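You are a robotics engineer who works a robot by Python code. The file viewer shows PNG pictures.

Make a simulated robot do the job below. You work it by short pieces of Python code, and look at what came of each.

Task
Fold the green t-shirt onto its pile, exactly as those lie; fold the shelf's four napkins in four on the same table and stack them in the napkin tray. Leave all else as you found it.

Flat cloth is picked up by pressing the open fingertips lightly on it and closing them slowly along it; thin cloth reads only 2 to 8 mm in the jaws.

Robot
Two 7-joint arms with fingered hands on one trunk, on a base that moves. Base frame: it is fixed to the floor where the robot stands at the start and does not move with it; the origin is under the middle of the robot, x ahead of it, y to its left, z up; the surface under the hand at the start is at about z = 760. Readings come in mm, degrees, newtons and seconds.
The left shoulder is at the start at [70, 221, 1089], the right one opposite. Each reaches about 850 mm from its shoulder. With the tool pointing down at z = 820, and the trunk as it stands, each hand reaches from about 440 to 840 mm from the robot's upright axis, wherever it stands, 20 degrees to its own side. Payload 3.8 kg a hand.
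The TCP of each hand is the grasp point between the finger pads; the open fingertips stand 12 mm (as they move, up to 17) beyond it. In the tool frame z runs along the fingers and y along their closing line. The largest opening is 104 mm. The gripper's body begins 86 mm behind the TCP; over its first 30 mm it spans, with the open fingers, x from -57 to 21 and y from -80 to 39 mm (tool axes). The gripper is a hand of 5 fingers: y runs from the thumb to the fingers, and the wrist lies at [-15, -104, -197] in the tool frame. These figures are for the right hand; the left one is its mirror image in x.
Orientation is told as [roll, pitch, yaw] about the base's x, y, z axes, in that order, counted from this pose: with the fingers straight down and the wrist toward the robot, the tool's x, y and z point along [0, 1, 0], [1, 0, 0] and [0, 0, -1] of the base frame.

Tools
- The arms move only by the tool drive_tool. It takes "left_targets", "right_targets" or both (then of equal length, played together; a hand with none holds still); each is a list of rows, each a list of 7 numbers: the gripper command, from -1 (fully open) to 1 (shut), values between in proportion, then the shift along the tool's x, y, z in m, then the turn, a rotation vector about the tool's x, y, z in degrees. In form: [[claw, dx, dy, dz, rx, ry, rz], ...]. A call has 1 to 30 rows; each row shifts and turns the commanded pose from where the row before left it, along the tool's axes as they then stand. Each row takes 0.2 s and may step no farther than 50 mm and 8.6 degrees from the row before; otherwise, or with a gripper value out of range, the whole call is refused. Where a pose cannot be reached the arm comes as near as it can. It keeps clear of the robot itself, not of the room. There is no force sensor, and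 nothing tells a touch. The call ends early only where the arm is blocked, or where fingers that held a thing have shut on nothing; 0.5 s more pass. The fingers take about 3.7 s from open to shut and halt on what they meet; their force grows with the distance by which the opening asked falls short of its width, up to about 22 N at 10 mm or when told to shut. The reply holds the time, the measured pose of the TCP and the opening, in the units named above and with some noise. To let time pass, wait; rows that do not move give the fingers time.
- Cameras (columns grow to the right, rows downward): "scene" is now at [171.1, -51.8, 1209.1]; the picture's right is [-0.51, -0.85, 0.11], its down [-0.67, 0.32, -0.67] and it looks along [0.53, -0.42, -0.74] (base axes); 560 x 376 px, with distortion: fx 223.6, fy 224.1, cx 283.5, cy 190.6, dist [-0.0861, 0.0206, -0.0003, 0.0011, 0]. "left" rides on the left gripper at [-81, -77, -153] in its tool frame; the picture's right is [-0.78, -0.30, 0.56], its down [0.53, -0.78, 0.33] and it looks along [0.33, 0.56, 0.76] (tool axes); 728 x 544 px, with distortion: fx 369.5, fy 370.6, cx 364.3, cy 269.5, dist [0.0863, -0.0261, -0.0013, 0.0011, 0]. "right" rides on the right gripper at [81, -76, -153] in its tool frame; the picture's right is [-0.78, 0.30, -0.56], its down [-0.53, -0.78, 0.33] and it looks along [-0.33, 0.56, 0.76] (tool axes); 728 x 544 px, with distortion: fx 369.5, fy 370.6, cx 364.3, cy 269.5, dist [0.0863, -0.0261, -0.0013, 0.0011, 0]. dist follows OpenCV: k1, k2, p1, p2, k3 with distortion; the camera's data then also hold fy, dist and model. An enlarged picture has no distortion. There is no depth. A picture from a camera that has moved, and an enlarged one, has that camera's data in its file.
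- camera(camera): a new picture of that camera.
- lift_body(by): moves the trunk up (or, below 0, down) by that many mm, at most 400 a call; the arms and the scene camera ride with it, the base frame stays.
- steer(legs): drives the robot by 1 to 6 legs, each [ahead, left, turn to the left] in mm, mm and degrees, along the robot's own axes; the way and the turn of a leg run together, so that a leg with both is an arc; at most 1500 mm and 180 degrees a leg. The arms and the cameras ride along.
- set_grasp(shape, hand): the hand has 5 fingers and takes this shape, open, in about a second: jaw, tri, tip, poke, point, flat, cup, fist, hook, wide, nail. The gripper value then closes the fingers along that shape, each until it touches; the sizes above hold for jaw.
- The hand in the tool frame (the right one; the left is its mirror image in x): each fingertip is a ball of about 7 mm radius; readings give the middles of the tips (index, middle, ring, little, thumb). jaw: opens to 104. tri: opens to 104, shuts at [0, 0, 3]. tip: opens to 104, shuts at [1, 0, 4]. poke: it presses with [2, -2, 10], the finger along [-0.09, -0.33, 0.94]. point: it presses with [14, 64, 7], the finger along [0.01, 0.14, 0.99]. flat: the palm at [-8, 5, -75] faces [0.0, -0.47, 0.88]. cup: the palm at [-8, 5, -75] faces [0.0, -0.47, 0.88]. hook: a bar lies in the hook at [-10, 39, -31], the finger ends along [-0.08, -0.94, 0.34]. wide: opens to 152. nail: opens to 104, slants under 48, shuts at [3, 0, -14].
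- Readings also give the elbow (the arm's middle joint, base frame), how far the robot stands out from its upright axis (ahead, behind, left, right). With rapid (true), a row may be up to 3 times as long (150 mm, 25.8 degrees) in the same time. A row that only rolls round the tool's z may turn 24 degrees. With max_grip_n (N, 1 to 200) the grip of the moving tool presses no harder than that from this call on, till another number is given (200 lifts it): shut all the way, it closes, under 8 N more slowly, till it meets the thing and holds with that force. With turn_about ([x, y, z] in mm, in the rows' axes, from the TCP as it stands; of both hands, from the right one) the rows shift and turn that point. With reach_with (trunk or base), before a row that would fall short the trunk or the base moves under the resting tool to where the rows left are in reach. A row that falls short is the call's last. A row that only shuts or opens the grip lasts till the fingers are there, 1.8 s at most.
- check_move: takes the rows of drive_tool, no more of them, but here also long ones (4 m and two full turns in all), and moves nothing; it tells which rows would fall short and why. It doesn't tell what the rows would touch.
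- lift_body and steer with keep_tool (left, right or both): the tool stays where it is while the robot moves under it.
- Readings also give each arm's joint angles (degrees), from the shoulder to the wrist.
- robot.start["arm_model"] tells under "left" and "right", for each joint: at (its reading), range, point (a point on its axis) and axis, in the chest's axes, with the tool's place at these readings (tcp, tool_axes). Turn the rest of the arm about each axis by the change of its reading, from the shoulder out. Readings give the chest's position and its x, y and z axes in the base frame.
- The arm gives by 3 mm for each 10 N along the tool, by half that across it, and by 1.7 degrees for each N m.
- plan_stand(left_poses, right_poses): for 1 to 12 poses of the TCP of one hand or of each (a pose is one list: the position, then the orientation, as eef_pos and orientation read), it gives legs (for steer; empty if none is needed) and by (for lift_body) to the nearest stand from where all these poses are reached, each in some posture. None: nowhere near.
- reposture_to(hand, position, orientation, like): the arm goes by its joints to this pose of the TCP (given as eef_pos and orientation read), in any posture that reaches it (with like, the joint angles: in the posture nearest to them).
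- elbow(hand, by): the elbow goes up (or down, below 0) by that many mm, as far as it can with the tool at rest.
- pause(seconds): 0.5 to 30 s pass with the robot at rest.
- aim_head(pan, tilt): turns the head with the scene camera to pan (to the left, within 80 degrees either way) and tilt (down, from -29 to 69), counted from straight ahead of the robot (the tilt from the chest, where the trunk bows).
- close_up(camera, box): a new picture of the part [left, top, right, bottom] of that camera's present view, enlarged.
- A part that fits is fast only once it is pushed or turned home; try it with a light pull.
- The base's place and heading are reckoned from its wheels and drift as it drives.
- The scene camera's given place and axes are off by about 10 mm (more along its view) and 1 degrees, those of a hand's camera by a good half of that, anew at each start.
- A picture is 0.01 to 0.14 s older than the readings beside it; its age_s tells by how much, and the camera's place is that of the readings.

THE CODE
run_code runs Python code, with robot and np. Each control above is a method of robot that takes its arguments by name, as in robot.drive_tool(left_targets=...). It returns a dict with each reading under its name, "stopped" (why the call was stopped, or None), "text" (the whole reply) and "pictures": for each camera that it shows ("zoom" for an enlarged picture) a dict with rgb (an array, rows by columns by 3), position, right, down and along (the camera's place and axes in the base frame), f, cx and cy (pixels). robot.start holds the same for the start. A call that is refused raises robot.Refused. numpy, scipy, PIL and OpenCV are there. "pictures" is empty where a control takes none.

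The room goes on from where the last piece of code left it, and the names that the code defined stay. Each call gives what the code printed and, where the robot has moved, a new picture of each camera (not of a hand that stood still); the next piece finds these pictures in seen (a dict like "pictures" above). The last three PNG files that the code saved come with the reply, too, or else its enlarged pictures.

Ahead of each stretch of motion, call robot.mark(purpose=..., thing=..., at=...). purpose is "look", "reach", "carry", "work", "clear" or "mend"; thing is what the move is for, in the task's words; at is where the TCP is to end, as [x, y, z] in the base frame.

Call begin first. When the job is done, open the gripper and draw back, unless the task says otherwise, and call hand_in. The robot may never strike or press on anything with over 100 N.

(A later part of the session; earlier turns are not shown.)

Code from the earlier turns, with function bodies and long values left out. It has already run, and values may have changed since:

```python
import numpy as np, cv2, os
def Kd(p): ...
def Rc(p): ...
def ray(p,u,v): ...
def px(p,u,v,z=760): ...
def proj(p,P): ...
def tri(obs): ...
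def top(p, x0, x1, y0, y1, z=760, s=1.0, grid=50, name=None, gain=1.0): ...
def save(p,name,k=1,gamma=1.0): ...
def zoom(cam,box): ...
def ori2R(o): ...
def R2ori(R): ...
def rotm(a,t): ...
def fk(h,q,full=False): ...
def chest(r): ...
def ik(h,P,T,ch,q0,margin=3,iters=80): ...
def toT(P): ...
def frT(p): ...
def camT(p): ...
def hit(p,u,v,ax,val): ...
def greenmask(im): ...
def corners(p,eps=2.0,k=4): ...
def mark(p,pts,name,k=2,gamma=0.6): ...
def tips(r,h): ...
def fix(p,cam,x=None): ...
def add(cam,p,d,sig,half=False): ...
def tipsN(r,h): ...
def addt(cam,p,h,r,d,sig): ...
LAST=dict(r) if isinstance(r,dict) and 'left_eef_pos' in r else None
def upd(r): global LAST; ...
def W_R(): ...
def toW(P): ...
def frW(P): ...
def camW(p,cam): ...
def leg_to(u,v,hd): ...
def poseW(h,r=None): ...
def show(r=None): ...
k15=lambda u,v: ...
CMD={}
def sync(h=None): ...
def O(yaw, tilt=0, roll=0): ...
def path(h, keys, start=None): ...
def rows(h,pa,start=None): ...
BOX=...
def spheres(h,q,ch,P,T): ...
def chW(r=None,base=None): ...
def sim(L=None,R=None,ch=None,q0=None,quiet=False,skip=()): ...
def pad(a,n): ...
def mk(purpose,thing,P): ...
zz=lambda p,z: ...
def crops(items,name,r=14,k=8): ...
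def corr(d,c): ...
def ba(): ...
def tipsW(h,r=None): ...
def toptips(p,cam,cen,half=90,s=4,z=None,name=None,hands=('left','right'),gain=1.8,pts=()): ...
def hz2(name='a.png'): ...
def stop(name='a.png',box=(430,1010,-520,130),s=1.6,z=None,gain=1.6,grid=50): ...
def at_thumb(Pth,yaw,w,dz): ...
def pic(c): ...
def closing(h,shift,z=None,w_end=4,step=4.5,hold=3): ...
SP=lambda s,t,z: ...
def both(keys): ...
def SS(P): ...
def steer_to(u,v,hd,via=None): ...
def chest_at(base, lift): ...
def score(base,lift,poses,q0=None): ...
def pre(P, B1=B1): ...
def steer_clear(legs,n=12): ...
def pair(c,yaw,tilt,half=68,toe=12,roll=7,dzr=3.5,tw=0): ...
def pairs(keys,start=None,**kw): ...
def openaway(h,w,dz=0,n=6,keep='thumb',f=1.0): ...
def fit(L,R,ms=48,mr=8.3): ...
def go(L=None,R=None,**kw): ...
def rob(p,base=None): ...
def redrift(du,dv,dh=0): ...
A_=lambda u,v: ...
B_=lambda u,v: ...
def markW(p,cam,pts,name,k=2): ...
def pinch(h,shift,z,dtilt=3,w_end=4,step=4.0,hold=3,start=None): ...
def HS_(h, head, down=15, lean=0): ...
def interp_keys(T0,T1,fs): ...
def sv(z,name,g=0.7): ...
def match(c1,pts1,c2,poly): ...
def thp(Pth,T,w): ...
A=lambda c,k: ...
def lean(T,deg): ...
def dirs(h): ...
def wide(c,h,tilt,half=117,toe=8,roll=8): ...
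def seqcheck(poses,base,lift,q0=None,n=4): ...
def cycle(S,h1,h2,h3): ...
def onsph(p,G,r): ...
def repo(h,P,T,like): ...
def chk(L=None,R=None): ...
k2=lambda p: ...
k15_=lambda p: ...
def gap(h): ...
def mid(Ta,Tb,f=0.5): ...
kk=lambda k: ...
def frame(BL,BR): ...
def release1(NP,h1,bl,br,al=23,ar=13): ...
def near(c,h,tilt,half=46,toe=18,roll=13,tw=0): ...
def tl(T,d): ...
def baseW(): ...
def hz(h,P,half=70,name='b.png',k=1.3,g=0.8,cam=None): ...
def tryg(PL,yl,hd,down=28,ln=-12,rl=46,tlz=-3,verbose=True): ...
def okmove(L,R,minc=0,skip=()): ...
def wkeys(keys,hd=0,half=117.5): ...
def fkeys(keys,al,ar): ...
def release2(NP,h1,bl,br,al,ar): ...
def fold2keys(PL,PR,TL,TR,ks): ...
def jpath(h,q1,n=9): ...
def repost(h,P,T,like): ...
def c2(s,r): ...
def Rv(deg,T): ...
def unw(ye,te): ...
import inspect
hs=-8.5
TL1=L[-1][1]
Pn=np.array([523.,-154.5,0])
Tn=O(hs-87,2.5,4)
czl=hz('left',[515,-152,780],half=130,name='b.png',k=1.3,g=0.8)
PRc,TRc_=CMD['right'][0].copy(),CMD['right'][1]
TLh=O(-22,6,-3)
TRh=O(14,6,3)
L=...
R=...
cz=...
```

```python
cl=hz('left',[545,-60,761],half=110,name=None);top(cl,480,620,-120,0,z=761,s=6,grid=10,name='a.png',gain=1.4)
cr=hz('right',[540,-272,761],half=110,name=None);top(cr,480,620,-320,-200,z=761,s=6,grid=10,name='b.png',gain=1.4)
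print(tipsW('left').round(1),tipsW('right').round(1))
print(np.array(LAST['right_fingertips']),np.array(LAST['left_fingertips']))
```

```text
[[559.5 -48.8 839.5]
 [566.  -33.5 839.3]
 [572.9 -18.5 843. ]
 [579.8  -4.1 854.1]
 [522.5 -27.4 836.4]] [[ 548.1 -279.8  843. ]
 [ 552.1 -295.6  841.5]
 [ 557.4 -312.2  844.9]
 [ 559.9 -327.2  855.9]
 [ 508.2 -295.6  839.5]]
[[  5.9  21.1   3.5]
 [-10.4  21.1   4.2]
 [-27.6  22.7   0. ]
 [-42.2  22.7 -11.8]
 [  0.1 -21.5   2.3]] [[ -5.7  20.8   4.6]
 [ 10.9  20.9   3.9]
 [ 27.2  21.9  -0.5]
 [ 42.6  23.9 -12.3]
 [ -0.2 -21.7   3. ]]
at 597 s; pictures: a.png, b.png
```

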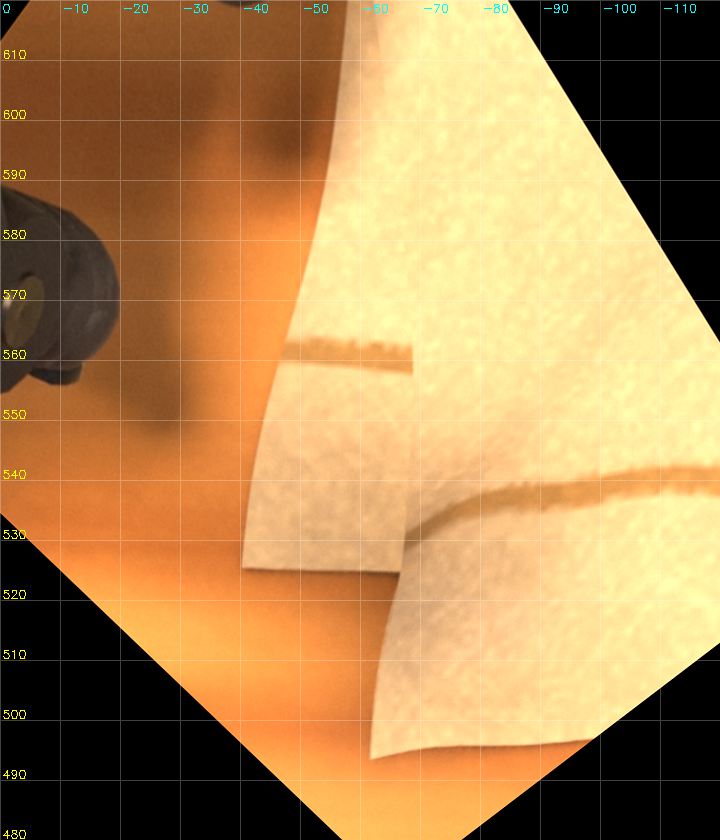

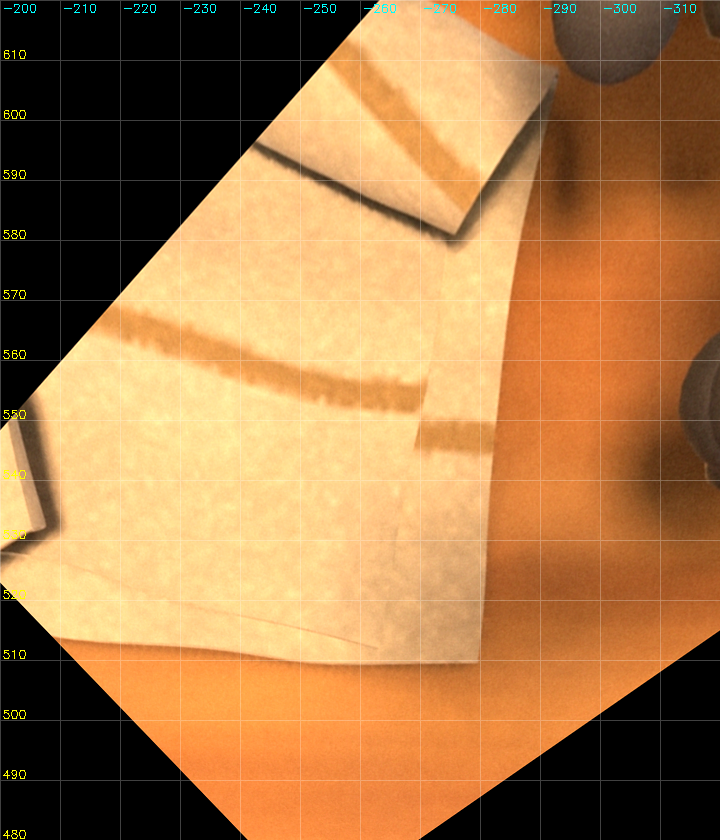

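```python
sync();CMD['left'][2]=28;CMD['right'][2]=28
QL=np.array([552.,-52.5,0]);QR=np.array([536.,-279,0]);TQL=O(-5,1.7,2);TQR=O(-11,1.7,-2)
L=path('left',[(4,zz(QL+[-1,2,0],800),TQL,29),(2,zz(QL,778),TQL,29),(2,zz(QL,770),TQL,29)])
R=path('right',[(4,zz(QR+[-1,-2,0],803),TQR,29),(2,zz(QR,781),TQR,29),(2,zz(QR,773),TQR,29)])
if okmove(L,R,minc=0,skip=('table',)):
    mk('mend','beige napkin',zz(QL,770))
    r=go(L,R)
    print(tipsW('left').round(1),tipsW('right').round(1))
    cl=hz('left',[550,-55,765],half=100,name='a.png');cr=hz('right',[535,-275,765],half=100,name='b.png')
```

```text
ik {'left': (np.float64(0.2), 4), 'right': (np.float64(0.2), 4)} near {('right', 'pile'): (30, 7, 'hand1'), 'arms': (-11, 5, 'hand10', 'hand10')} {'left': [86, 41, -97, 105, 36, -64, 74], 'right': [41, 30, -44, 109, 10, -87, 55]}
8 ['every row is in reach']
NOT RUN
at 597 s; pictures: scene
```

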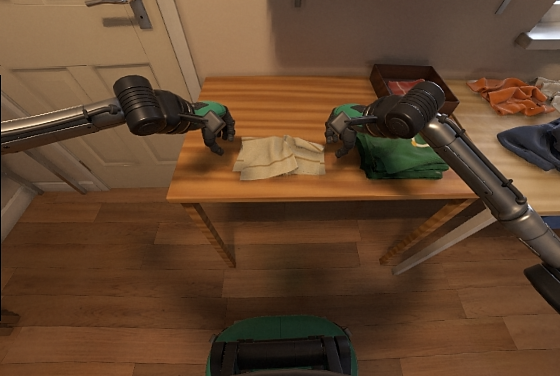

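```python
QL=np.array([551.5,-51.8,0]);QR=np.array([536.,-279,0]);TQL=O(-10,1.7,-4);TQR=O(-9.5,1.7,0)
L=path('left',[(4,zz(QL+[-1,2,0],800),TQL,29),(2,zz(QL,778),TQL,29),(2,zz(QL,770),TQL,29)])
R=path('right',[(4,zz(QR+[-1,-2,0],803),TQR,29),(2,zz(QR,781),TQR,29),(2,zz(QR,773),TQR,29)])
if okmove(L,R,minc=0,skip=('table',)):
    mk('mend','beige napkin',zz(QL,770))
    r=go(L,R)
    print(tipsW('left').round(1),tipsW('right').round(1))
    cl=hz('left',[550,-55,765],half=100,name='a.png');cr=hz('right',[535,-275,765],half=100,name='b.png')
```

```text
ik {'left': (np.float64(0.3), 3), 'right': (np.float64(0.2), 4)} near {('right', 'pile'): (29, 6, 'hand1'), 'arms': (23, 5, 'hand10', 'hand10')} {'left': [85, 46, -96, 105, 40, -53, 69], 'right': [39, 31, -43, 109, 12, -85, 55]}
8 ['every row is in reach']
left at [551.  -51.7 770.8] off [-0.5  0.1  0.8] 0.3 w 28.4
right at [ 535.7 -278.6  775.6] off [-0.3  0.4  2.6] 0.3 w 30.8
[[571.6 -61.1 768.4]
 [573.6 -44.9 766.9]
 [577.4 -28.8 770.2]
 [581.9 -13.2 781. ]
 [528.7 -47.9 766.7]] [[ 558.  -276.3  772.3]
 [ 555.  -292.3  772.1]
 [ 553.6 -309.5  776.3]
 [ 550.8 -323.9  788. ]
 [ 514.6 -275.   772.6]]
at 599 s; pictures: scene, right, left, a.png, b.png
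```

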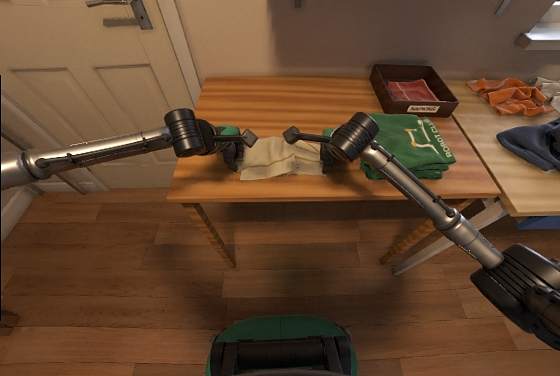

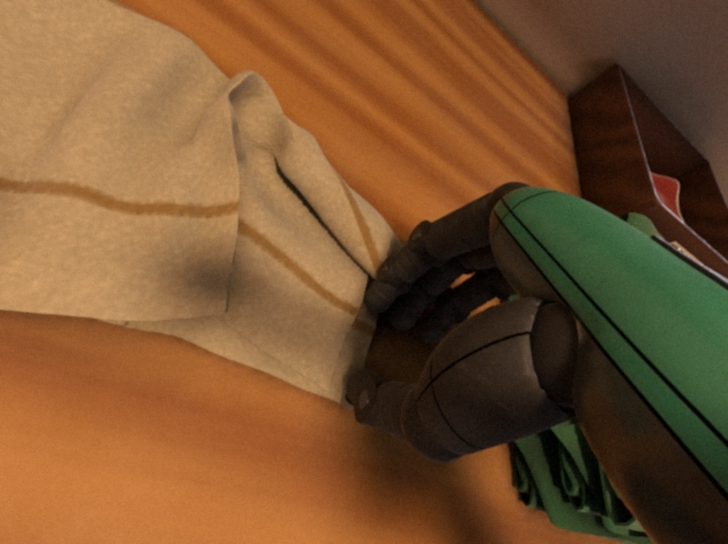

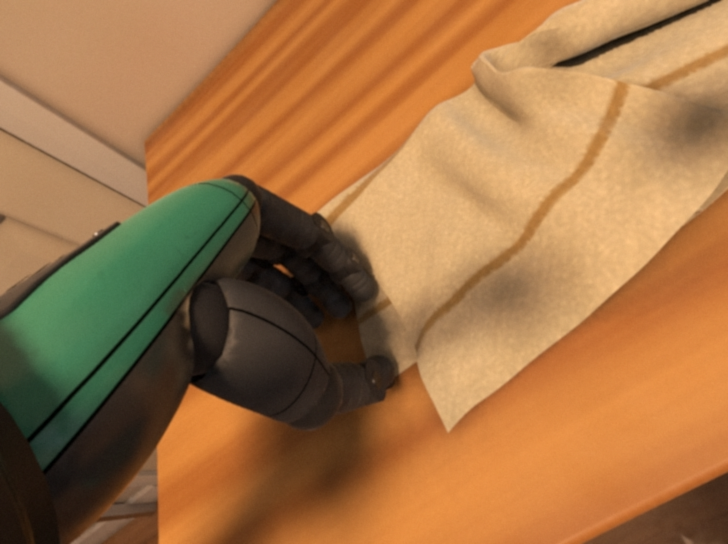

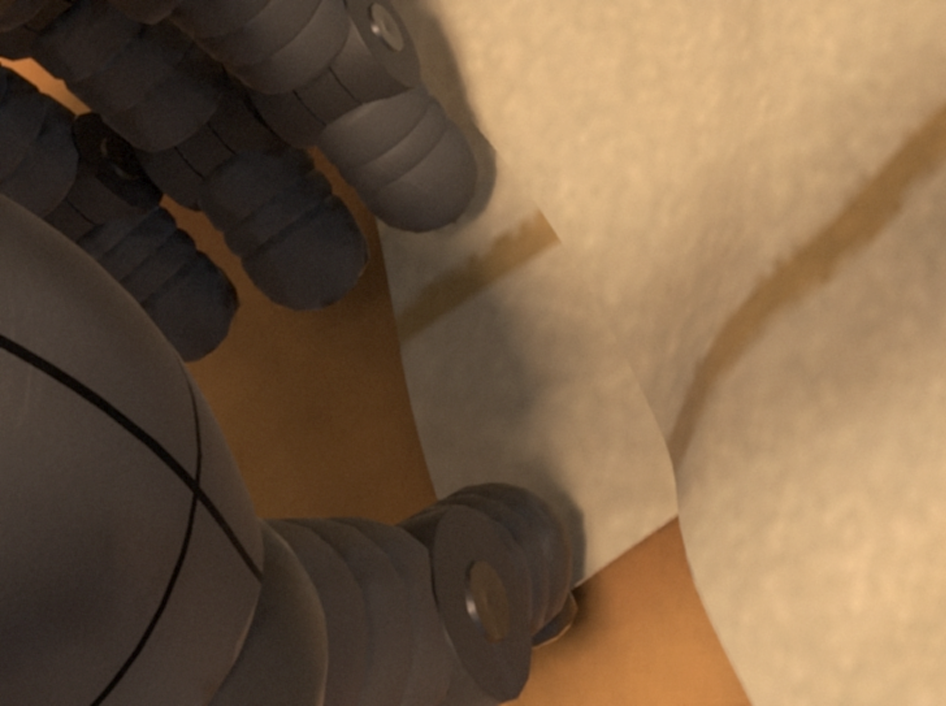

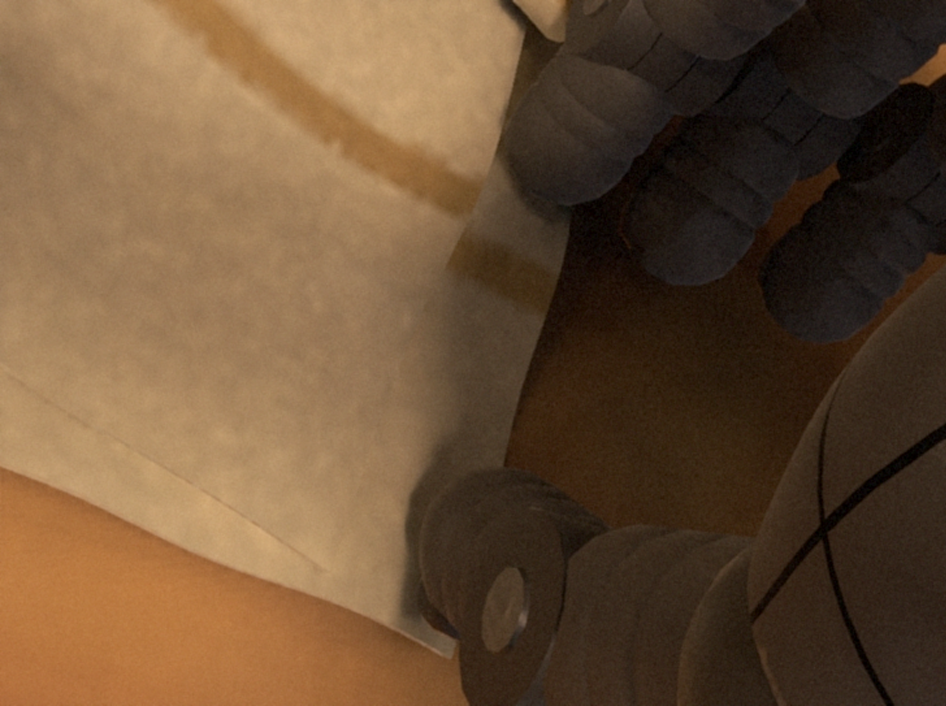

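```python
L=path('left',[(1,zz(QL,768.3),None,29)]);R=path('right',[(1,zz(QR,772.8),None,29)])
L+=pinch('left',-2,768.2,dtilt=4,step=3.2,start=L[-1]);R+=pinch('right',-2,772.6,dtilt=4,step=3.2,start=R[-1])
L+=path('left',[(4,zz(L[-1][0]+[0,5,0],812),None,0)],start=L[-1]);R+=path('right',[(4,zz(R[-1][0]+[0,-5,0],816),None,0)],start=R[-1])
r=go(L,R,max_grip_n=18)
print(gap('left'),gap('right'))
cl=hz('left',CMD['left'][0]+[0,-15,-15],half=170,name='a.png');cr=hz('right',CMD['right'][0]+[0,15,-15],half=170,name='b.png')
cz=hz('scene',[560,-165,780],half=62,name='c.png',k=2,g=0.8)
```

```text
left at [549.1 -46.6 812.6] off [-0.4 -0.1  0.6] 0.2 w 0.0
right at [ 533.6 -283.3  817.2] off [-0.4  0.4  1.2] 0.3 w 0.0
[10.6 12.1] [11.6 13.6]
at 606 s; pictures: scene, right, left, a.png, b.png, c.png
```

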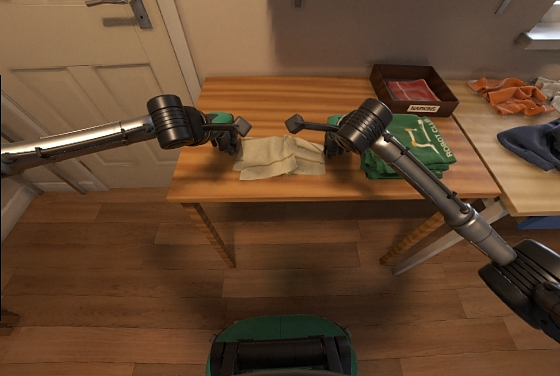

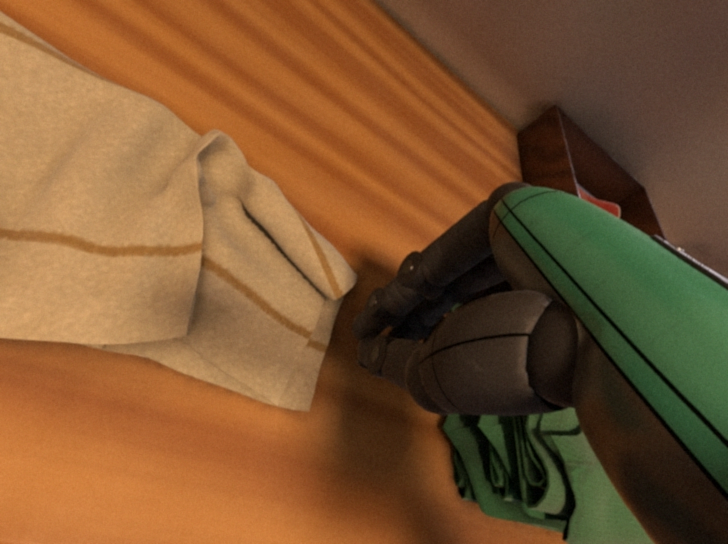

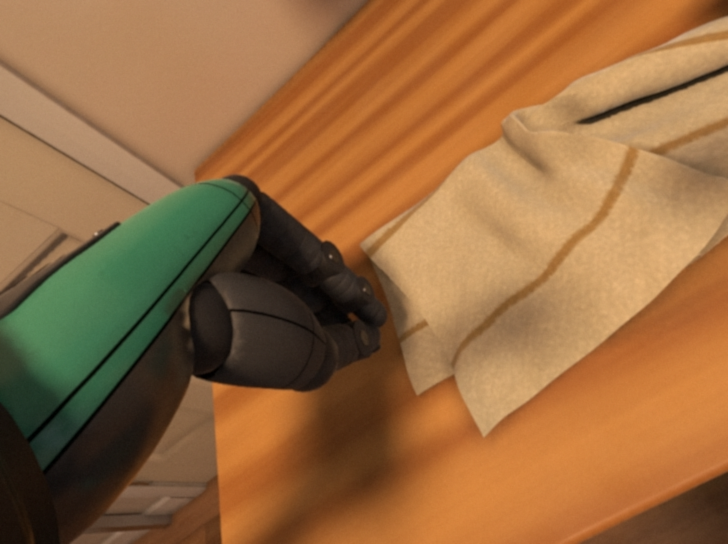

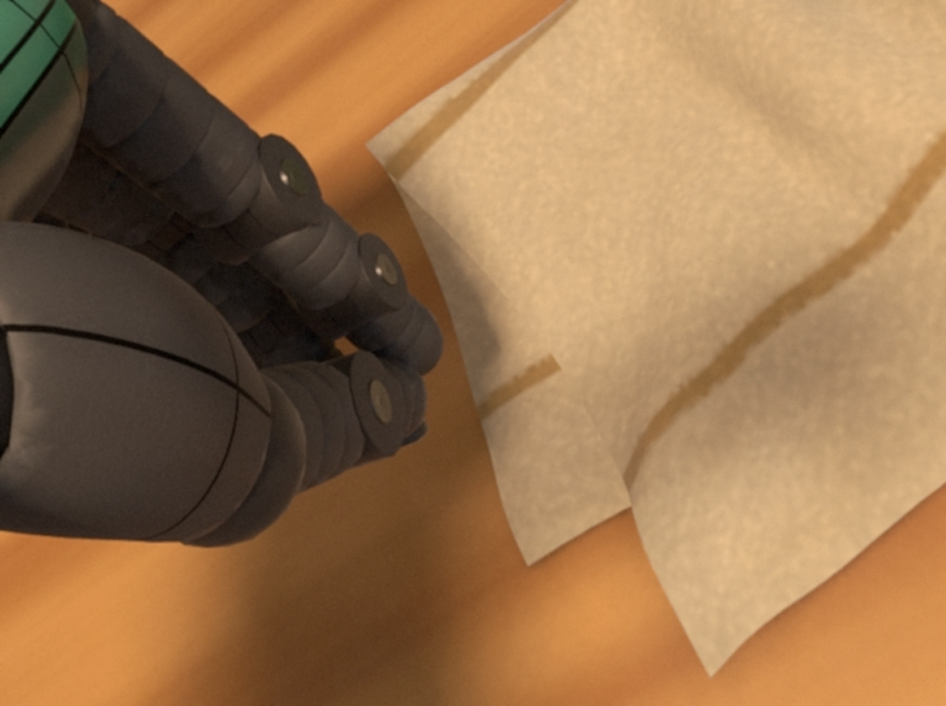

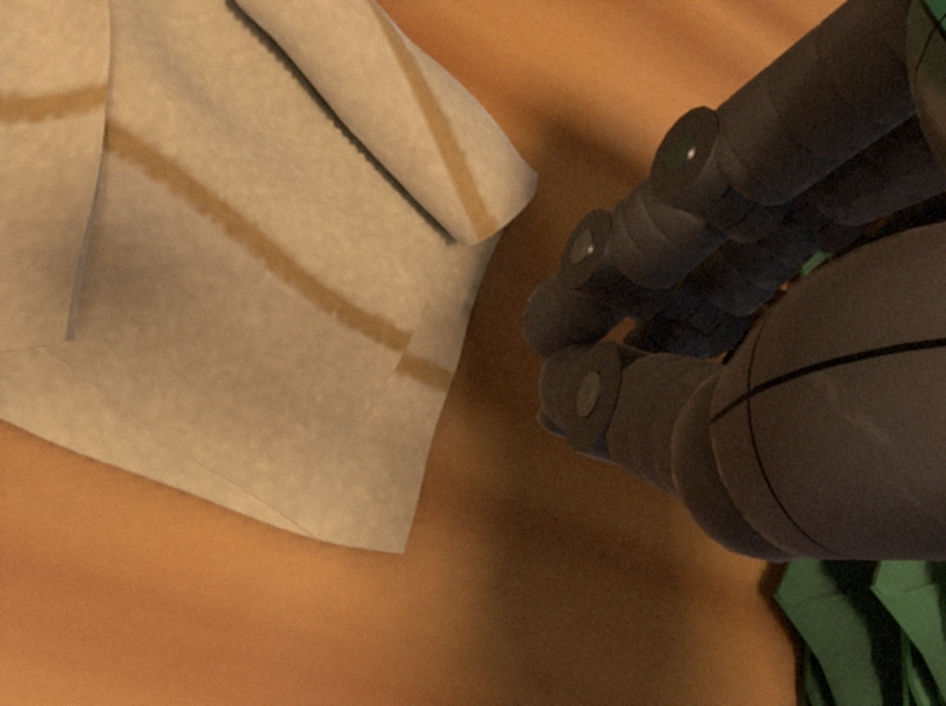

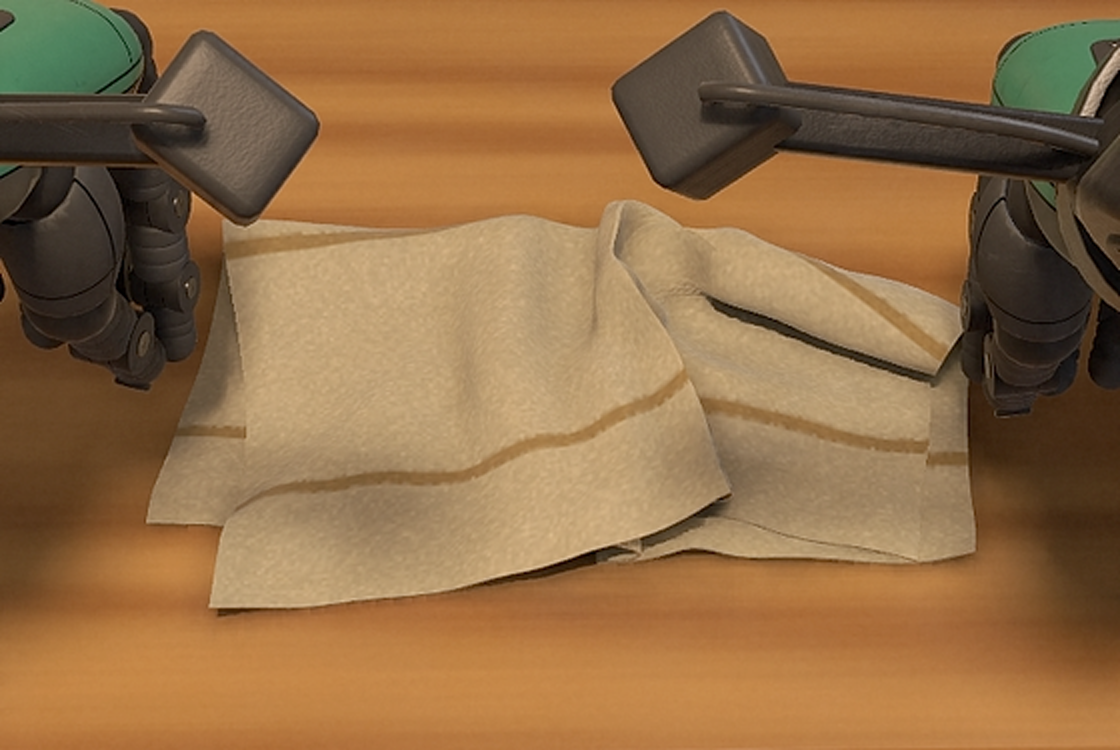

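```python
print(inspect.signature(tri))
a=hit(cz,209/2,607/2,2,761),hit(cz,209/2,607/2,2,766),hit(cl,710/1.3,677/1.3,2,761),hit(cl,710/1.3,677/1.3,2,766)
print(a)
cl2=hz('left',[515,-85,763],half=130,name=None);top(cl2,470,590,-150,-20,z=763,s=6,grid=10,name='a.png',gain=1.4)
print(BOX)
```

```text
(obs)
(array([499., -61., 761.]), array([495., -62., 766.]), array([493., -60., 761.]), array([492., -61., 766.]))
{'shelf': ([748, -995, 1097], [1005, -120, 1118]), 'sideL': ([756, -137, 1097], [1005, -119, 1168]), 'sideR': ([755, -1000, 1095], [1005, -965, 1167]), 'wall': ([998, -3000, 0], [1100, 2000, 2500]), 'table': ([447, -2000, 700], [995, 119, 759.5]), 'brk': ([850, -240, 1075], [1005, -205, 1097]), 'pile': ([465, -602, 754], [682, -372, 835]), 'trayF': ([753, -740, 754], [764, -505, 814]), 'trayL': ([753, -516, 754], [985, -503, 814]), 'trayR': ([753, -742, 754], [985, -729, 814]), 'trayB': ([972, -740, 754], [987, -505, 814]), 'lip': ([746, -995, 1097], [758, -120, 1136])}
at 609 s; pictures: a.png
```

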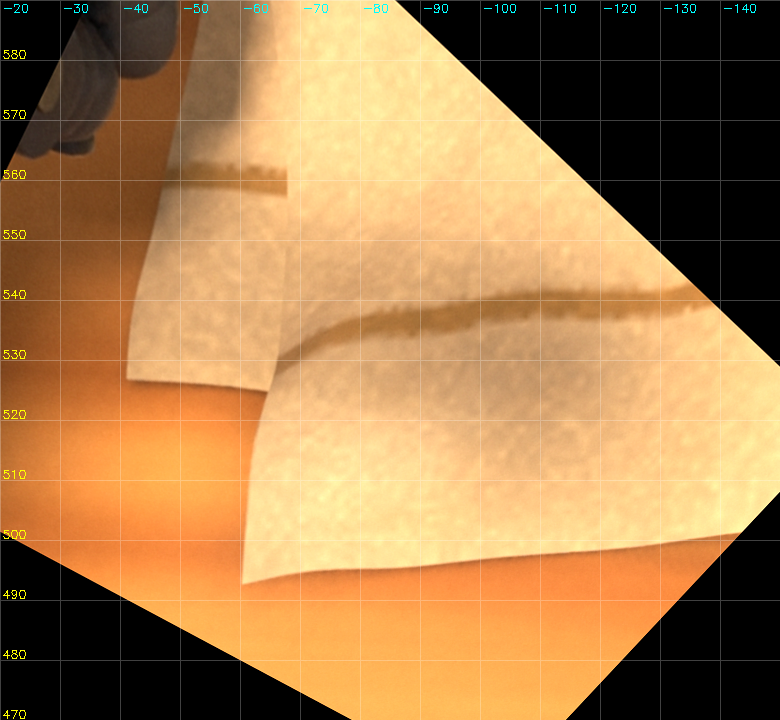

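```python
QL=np.array([513.,-83.6,0]);TQL=O(-50,1.7,0)
L=path('left',[(4,zz(QL+[6,8,0],800),mid(CMD['left'][1],TQL,0.8),30),(2,zz(QL,782),TQL,35),(3,zz(QL,768.3),TQL,35)])
L+=pinch('left',10,768.2,dtilt=4.5,step=3.3,start=L[-1])
L+=path('left',[(4,zz(L[-1][0],812),None,0)],start=L[-1])
for head in (50,65,80):
    TW=HS_('right',head,25,-10);PW=np.array([585.,-305,885])
    R=path('right',[(4,[548,-288,860],mid(CMD['right'][1],TW,0.2),10),(12,PW,TW,40)])
    print(head);okmove(L,R,minc=0,skip=('table',))
```

```text
50
ik {'left': (np.float64(0.2), 25), 'right': (np.float64(0.0), 25)} near {('right', 'pile'): (29, 15, 'hand1')} {'left': [93, 49, -99, 108, 68, -35, 18], 'right': [12, 27, -11, 118, 12, -36, 83]}
26 ['every row is in reach']
65
ik {'left': (np.float64(0.2), 25), 'right': (np.float64(0.0), 25)} near {('right', 'pile'): (29, 15, 'hand1')} {'left': [93, 49, -99, 108, 68, -35, 18], 'right': [16, 36, -11, 110, 51, -30, 54]}
26 ['every row is in reach']
80
ik {'left': (np.float64(0.2), 25), 'right': (np.float64(0.0), 25)} near {('right', 'pile'): (29, 15, 'hand1')} {'left': [93, 49, -99, 108, 68, -35, 18], 'right': [23, 34, -8, 99, 84, -42, 20]}
26 ['every row is in reach']
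at 611 s; pictures: scene
```

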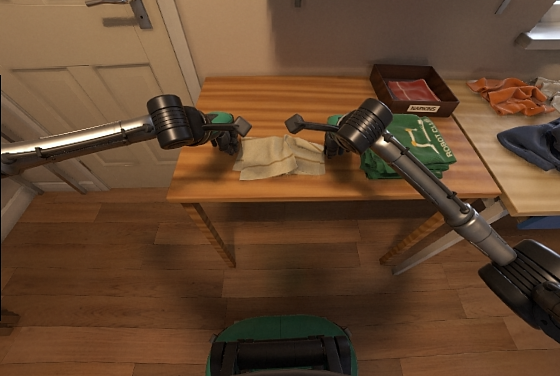

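```python
mk('mend','beige napkin',zz(QL,768))
r=go(L,None,max_grip_n=18)
print(gap('left'))
cl=hz('left',CMD['left'][0]+[0,-5,-15],half=170,name='a.png')
cz=hz('scene',[550,-165,780],half=62,name='c.png',k=2,g=0.8)
```

```text
left at [518.8 -91.3 813. ] off [-0.6 -0.1  1. ] 0.2 w 0.0
[10.8 11.9]
at 620 s; pictures: scene, left, a.png, c.png
```

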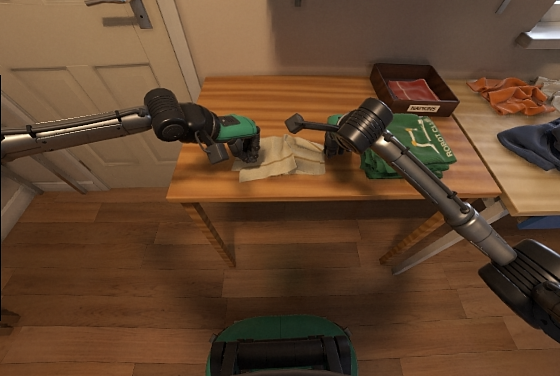

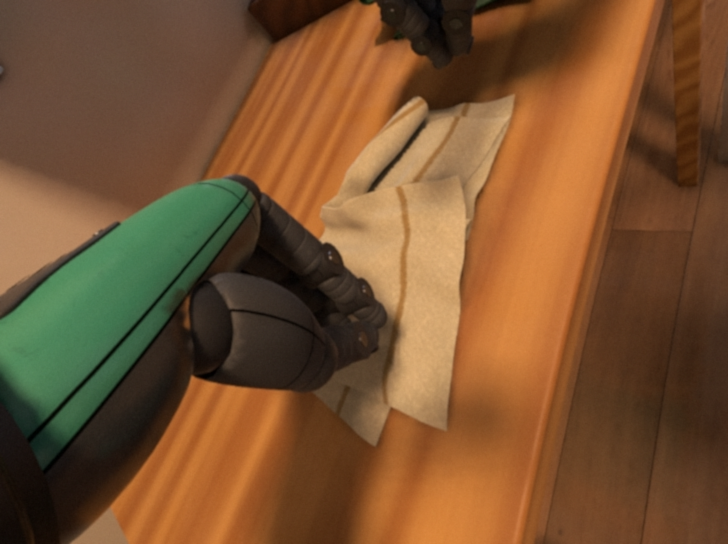

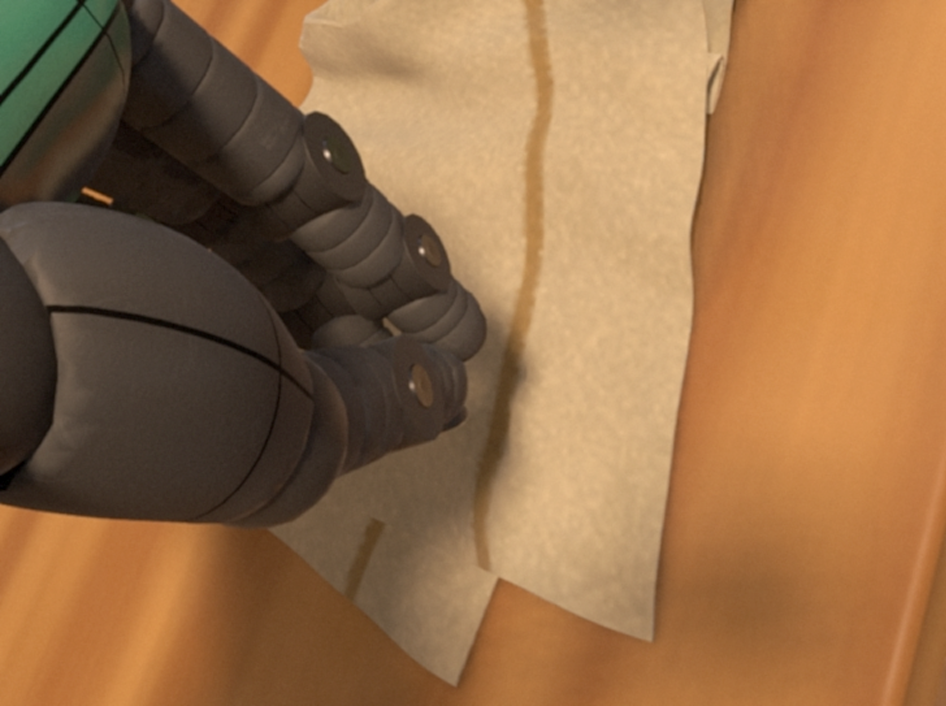

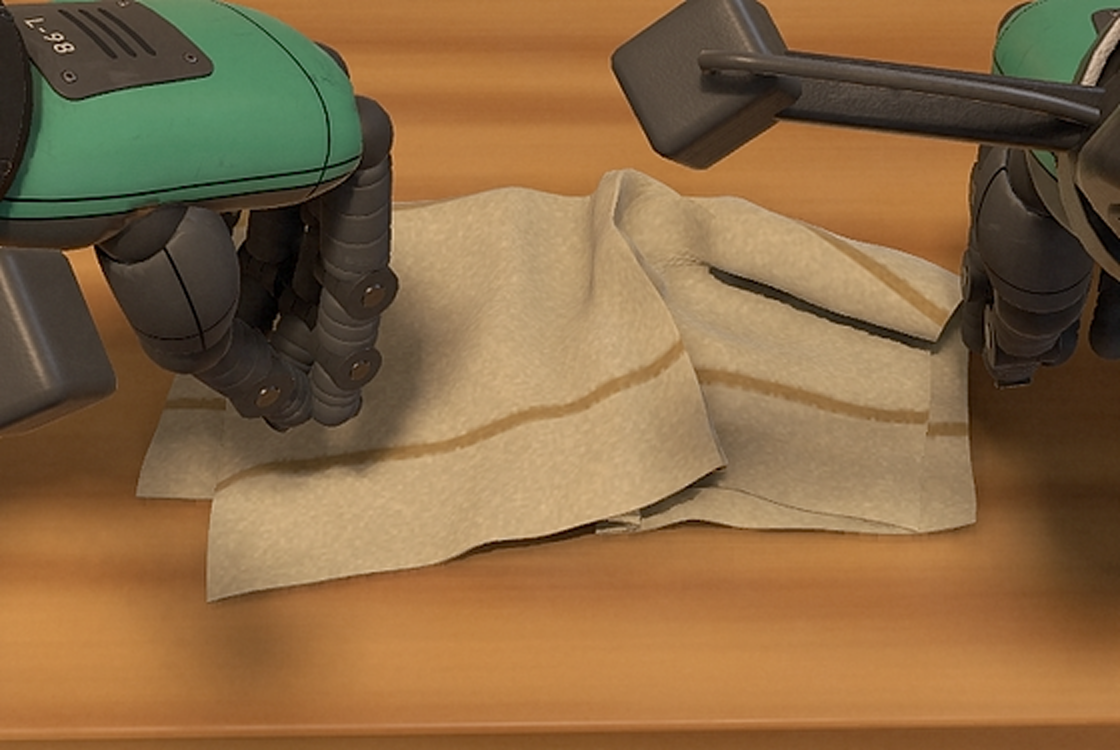

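```python
cl2=hz('left',[512,-80,763],half=130,name=None);top(cl2,470,590,-150,-20,z=762,s=6,grid=10,name='a.png',gain=1.4)
print(hit(cz,207/2,601/2,2,761),hit(cz,207/2,601/2,2,766),hit(cl,653/1.3,640/1.3,2,761),hit(cl,653/1.3,640/1.3,2,766))
print(np.array(LAST['left_fingertips']))
```

```text
[491. -61. 761.] [487. -62. 766.] [489. -60. 761.] [486. -60. 766.]
[[ -6.1   4.1   4.4]
 [ 11.    3.    4.5]
 [ 28.1   3.4  -0.6]
 [ 42.3   7.  -12. ]
 [  1.3  -3.7   3.2]]
at 622 s; pictures: a.png
```

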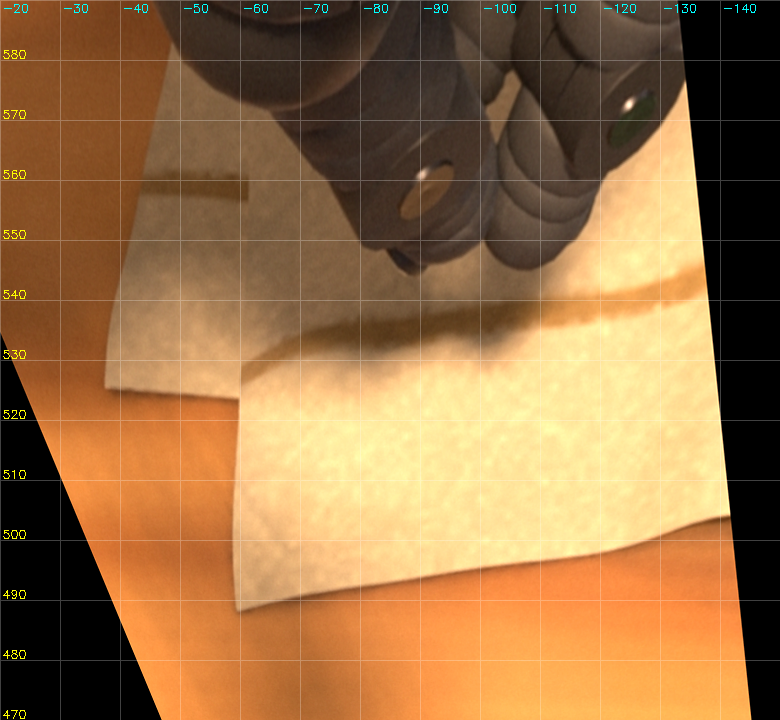

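```python
def tpose(Pth,yaw,w,dz,roll,z):
    # thumb tip held over Pth; dz: how much deeper the thumb is swung than the fingers; z: TCP height
    d=w+15;T=O(yaw,np.degrees(np.arcsin(np.clip(dz/d,-0.14,0.14))),roll);P=np.array([Pth[0],Pth[1],0.])-T@np.array([0,-d/2,3.0]);P[2]=z
    return [P,T,w]
Pth=np.array([493.,-65.]);yw=-56
k0=tpose(Pth,yw,36,2.1,3,767.4)
L=path('left',[(3,zz(k0[0],792),k0[1],24),(2,zz(k0[0],778),k0[1],36),(3,k0[0],k0[1],36)])
L+=[tpose(Pth,yw,w,2.1,3,767.4) for w in (32.5,29,25.5,22,18.5)]
r=go(L,None)
print(gap('left'),tipsW('left').round(1),np.array(LAST['left_fingertips']))
cl=hz('left',CMD['left'][0]+[0,0,-5],half=110,name='a.png')
cz=hz('scene',[505,-80,770],half=40,name='c.png',k=2,g=0.8)
```

```text
left at [502.7 -78.9 769.8] off [ 0.6 -0.1  2.4] 0.2 w 17.8
[30.9 31.6] [[507.5 -95.5 766.6]
 [520.6 -85.7 767.4]
 [535.7 -77.  772.2]
 [548.  -71.3 785.5]
 [494.8 -67.4 767.5]] [[ -5.5  16.2   3.9]
 [ 10.9  15.4   4. ]
 [ 28.5  16.9   0.2]
 [ 42.6  19.8 -12.2]
 [ -0.2 -14.1   1.4]]
at 628 s; pictures: scene, left, a.png, c.png
```

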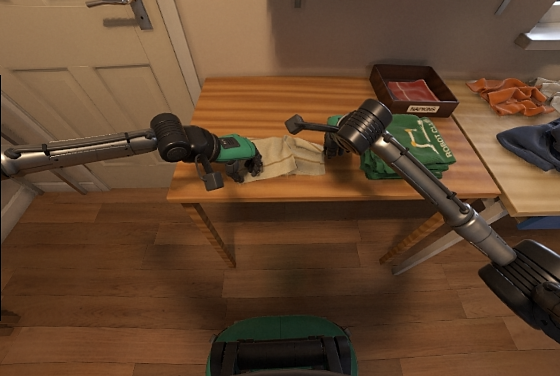

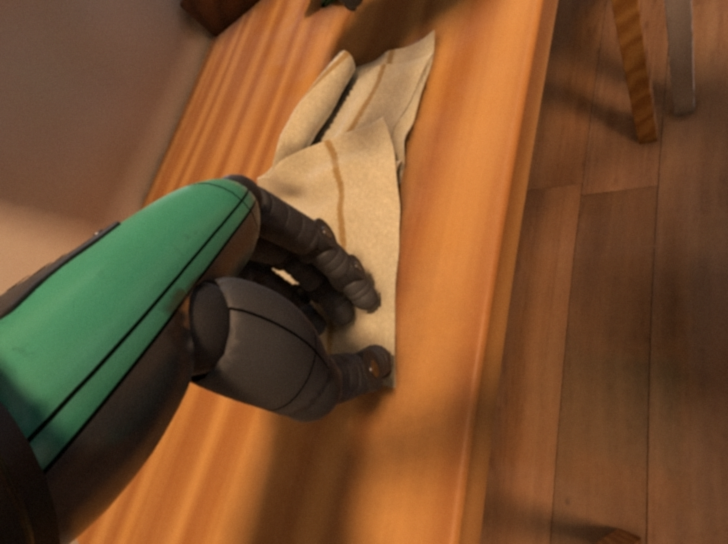

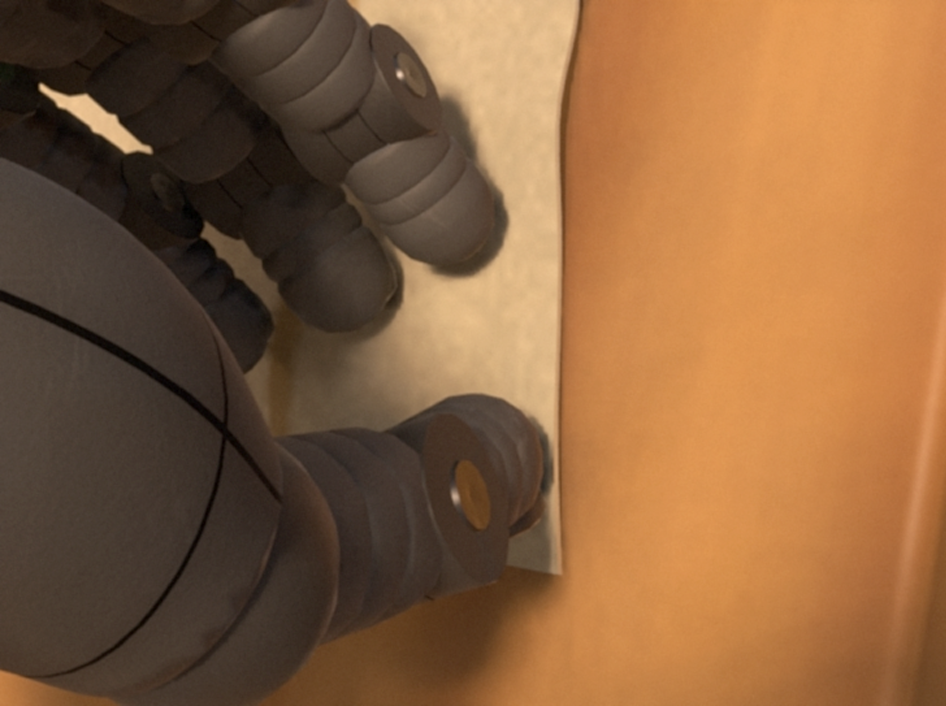

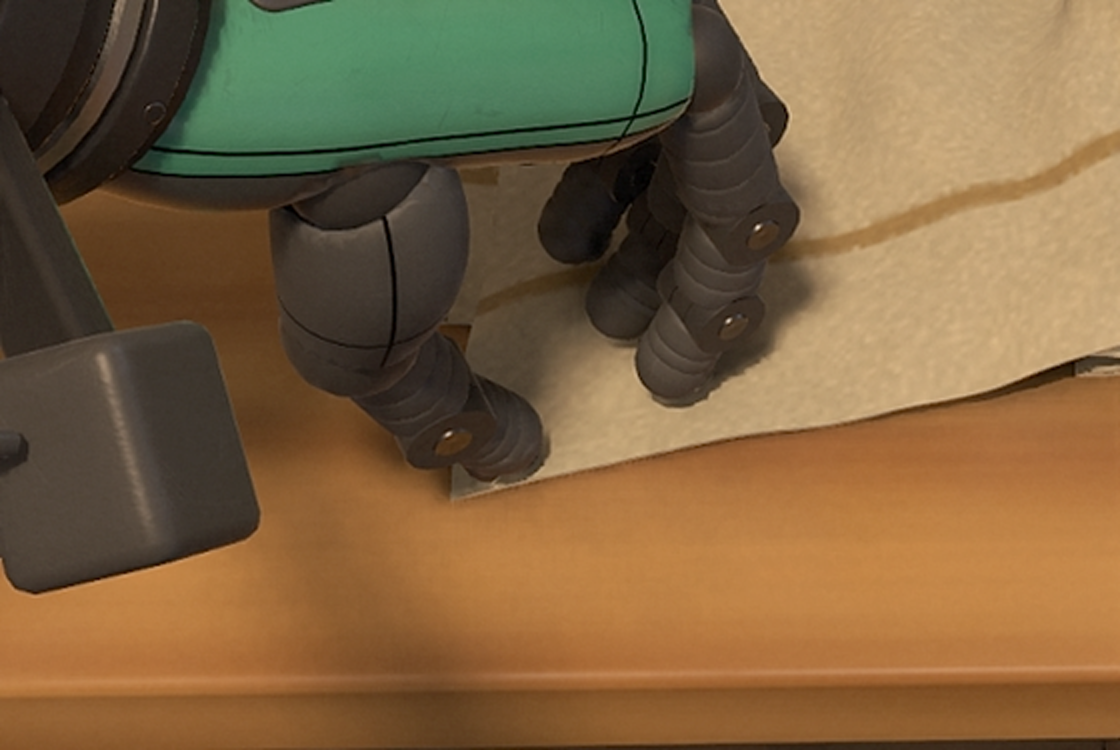

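```python
L=[tpose(Pth,yw,w,2.4,3,767.8) for w in (25,32,38,38)]
L+=[tpose(Pth,yw,38,1.5,2,766.4),tpose(Pth,yw,38,0.7,1,765.0),tpose(Pth,yw,38,0.7,1,765.0)]
L+=[tpose(Pth,yw,w,0.7,1,765.0) for w in (34.5,31,27.5,24,20.5,17)]
r=go(L,None)
print(gap('left'),tipsW('left').round(1),np.array(LAST['left_fingertips']))
cl=hz('left',CMD['left'][0]+[0,0,-5],half=110,name='a.png')
cz=hz('scene',[505,-80,770],half=40,name='c.png',k=2,g=0.8)
```

```text
left at [502.2 -78.6 768.7] off [ 0.3 -0.3  3.7] 0.4 w 13.4
[16.5 21.2] [[501.9 -89.7 767.5]
 [516.9 -81.5 766.9]
 [530.1 -70.5 769.4]
 [544.  -63.2 781.4]
 [497.2 -73.9 768.5]] [[ -6.5   9.    1.3]
 [ 10.5  10.6   2.3]
 [ 27.7   8.9   0.1]
 [ 43.5  11.  -11.6]
 [ -1.5  -6.7   0. ]]
at 634 s; pictures: scene, left, a.png, c.png
```

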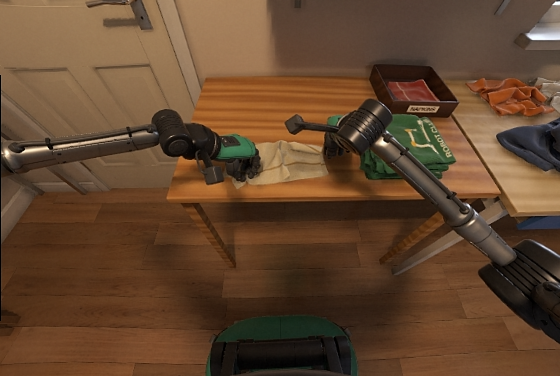

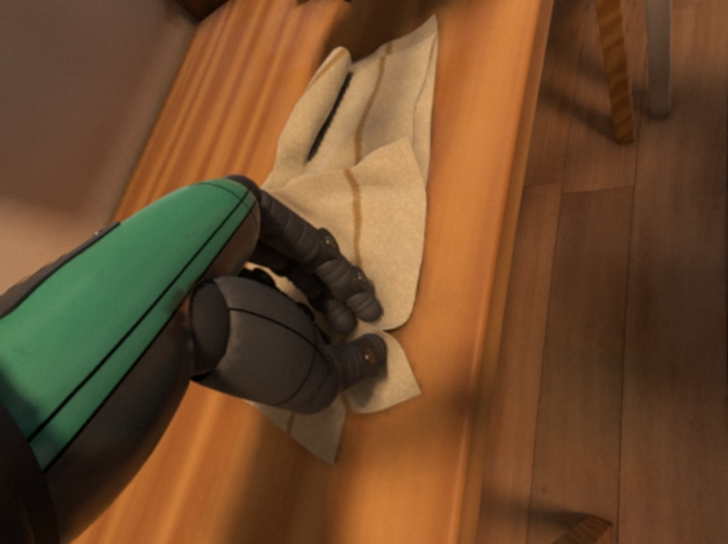

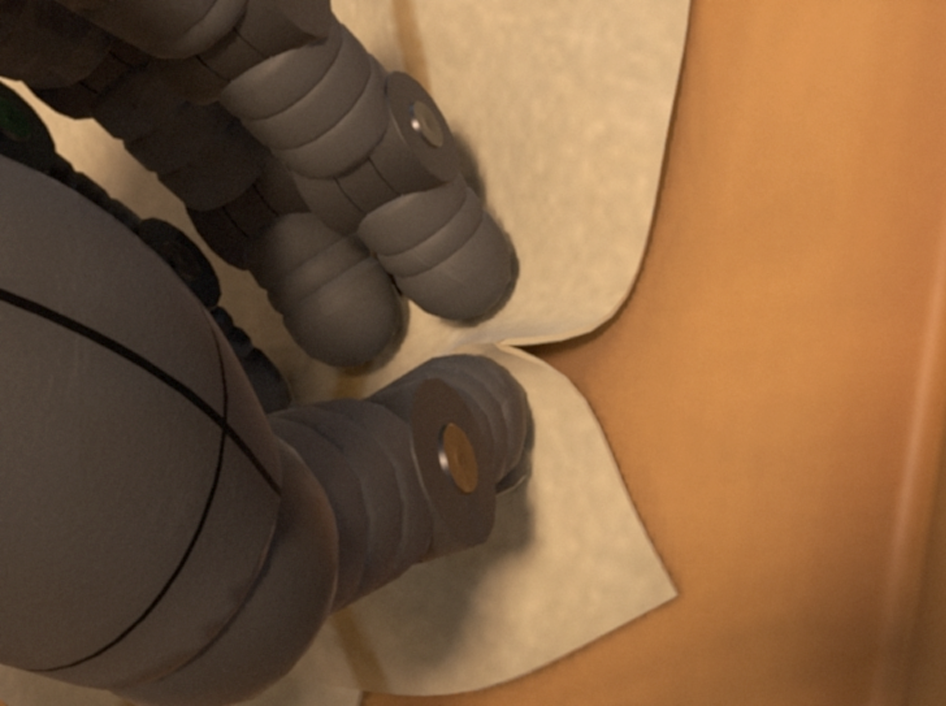

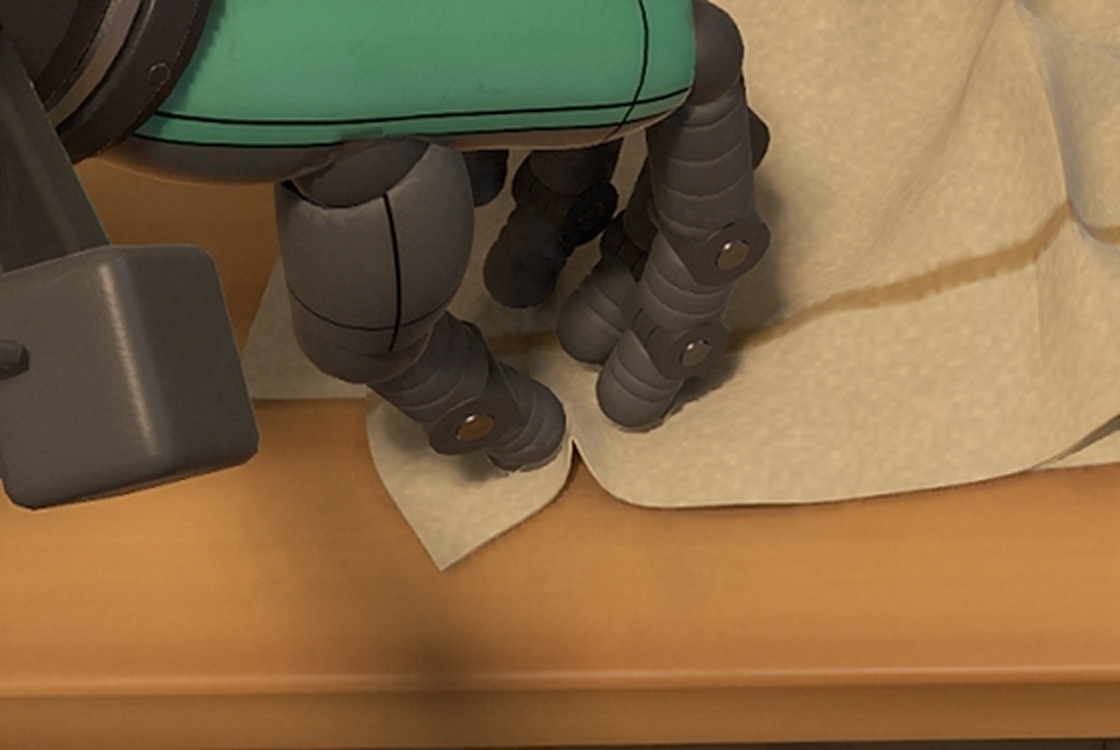

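```python
L=[tpose(Pth,yw,w,0.7,1,z) for w,z in ((13,765.4),(9,765.9),(5,766.4))]
L+=[[L[-1][0],L[-1][1],0.]]*3
L+=path('left',[(5,zz(L[-1][0]+[4,-4,0],812),None,0)],start=L[-1])
r=go(L,None,max_grip_n=20)
print(gap('left'),np.array(LAST['left_fingertips']))
cl=hz('left',CMD['left'][0]+[0,0,-15],half=170,name='a.png')
cz=hz('scene',[530,-155,780],half=62,name='c.png',k=2,g=0.8)
```

```text
left at [502.2 -76.3 813.4] off [-0.3  1.   1.4] 0.0 w 1.2
[13.2 14.8] [[ -7.2   5.2   4. ]
 [ 11.7   5.4   3.9]
 [ 27.5   4.1   1.4]
 [ 42.5   6.4 -12.4]
 [  1.1  -4.   -0.5]]
at 640 s; pictures: scene, left, a.png, c.png
```

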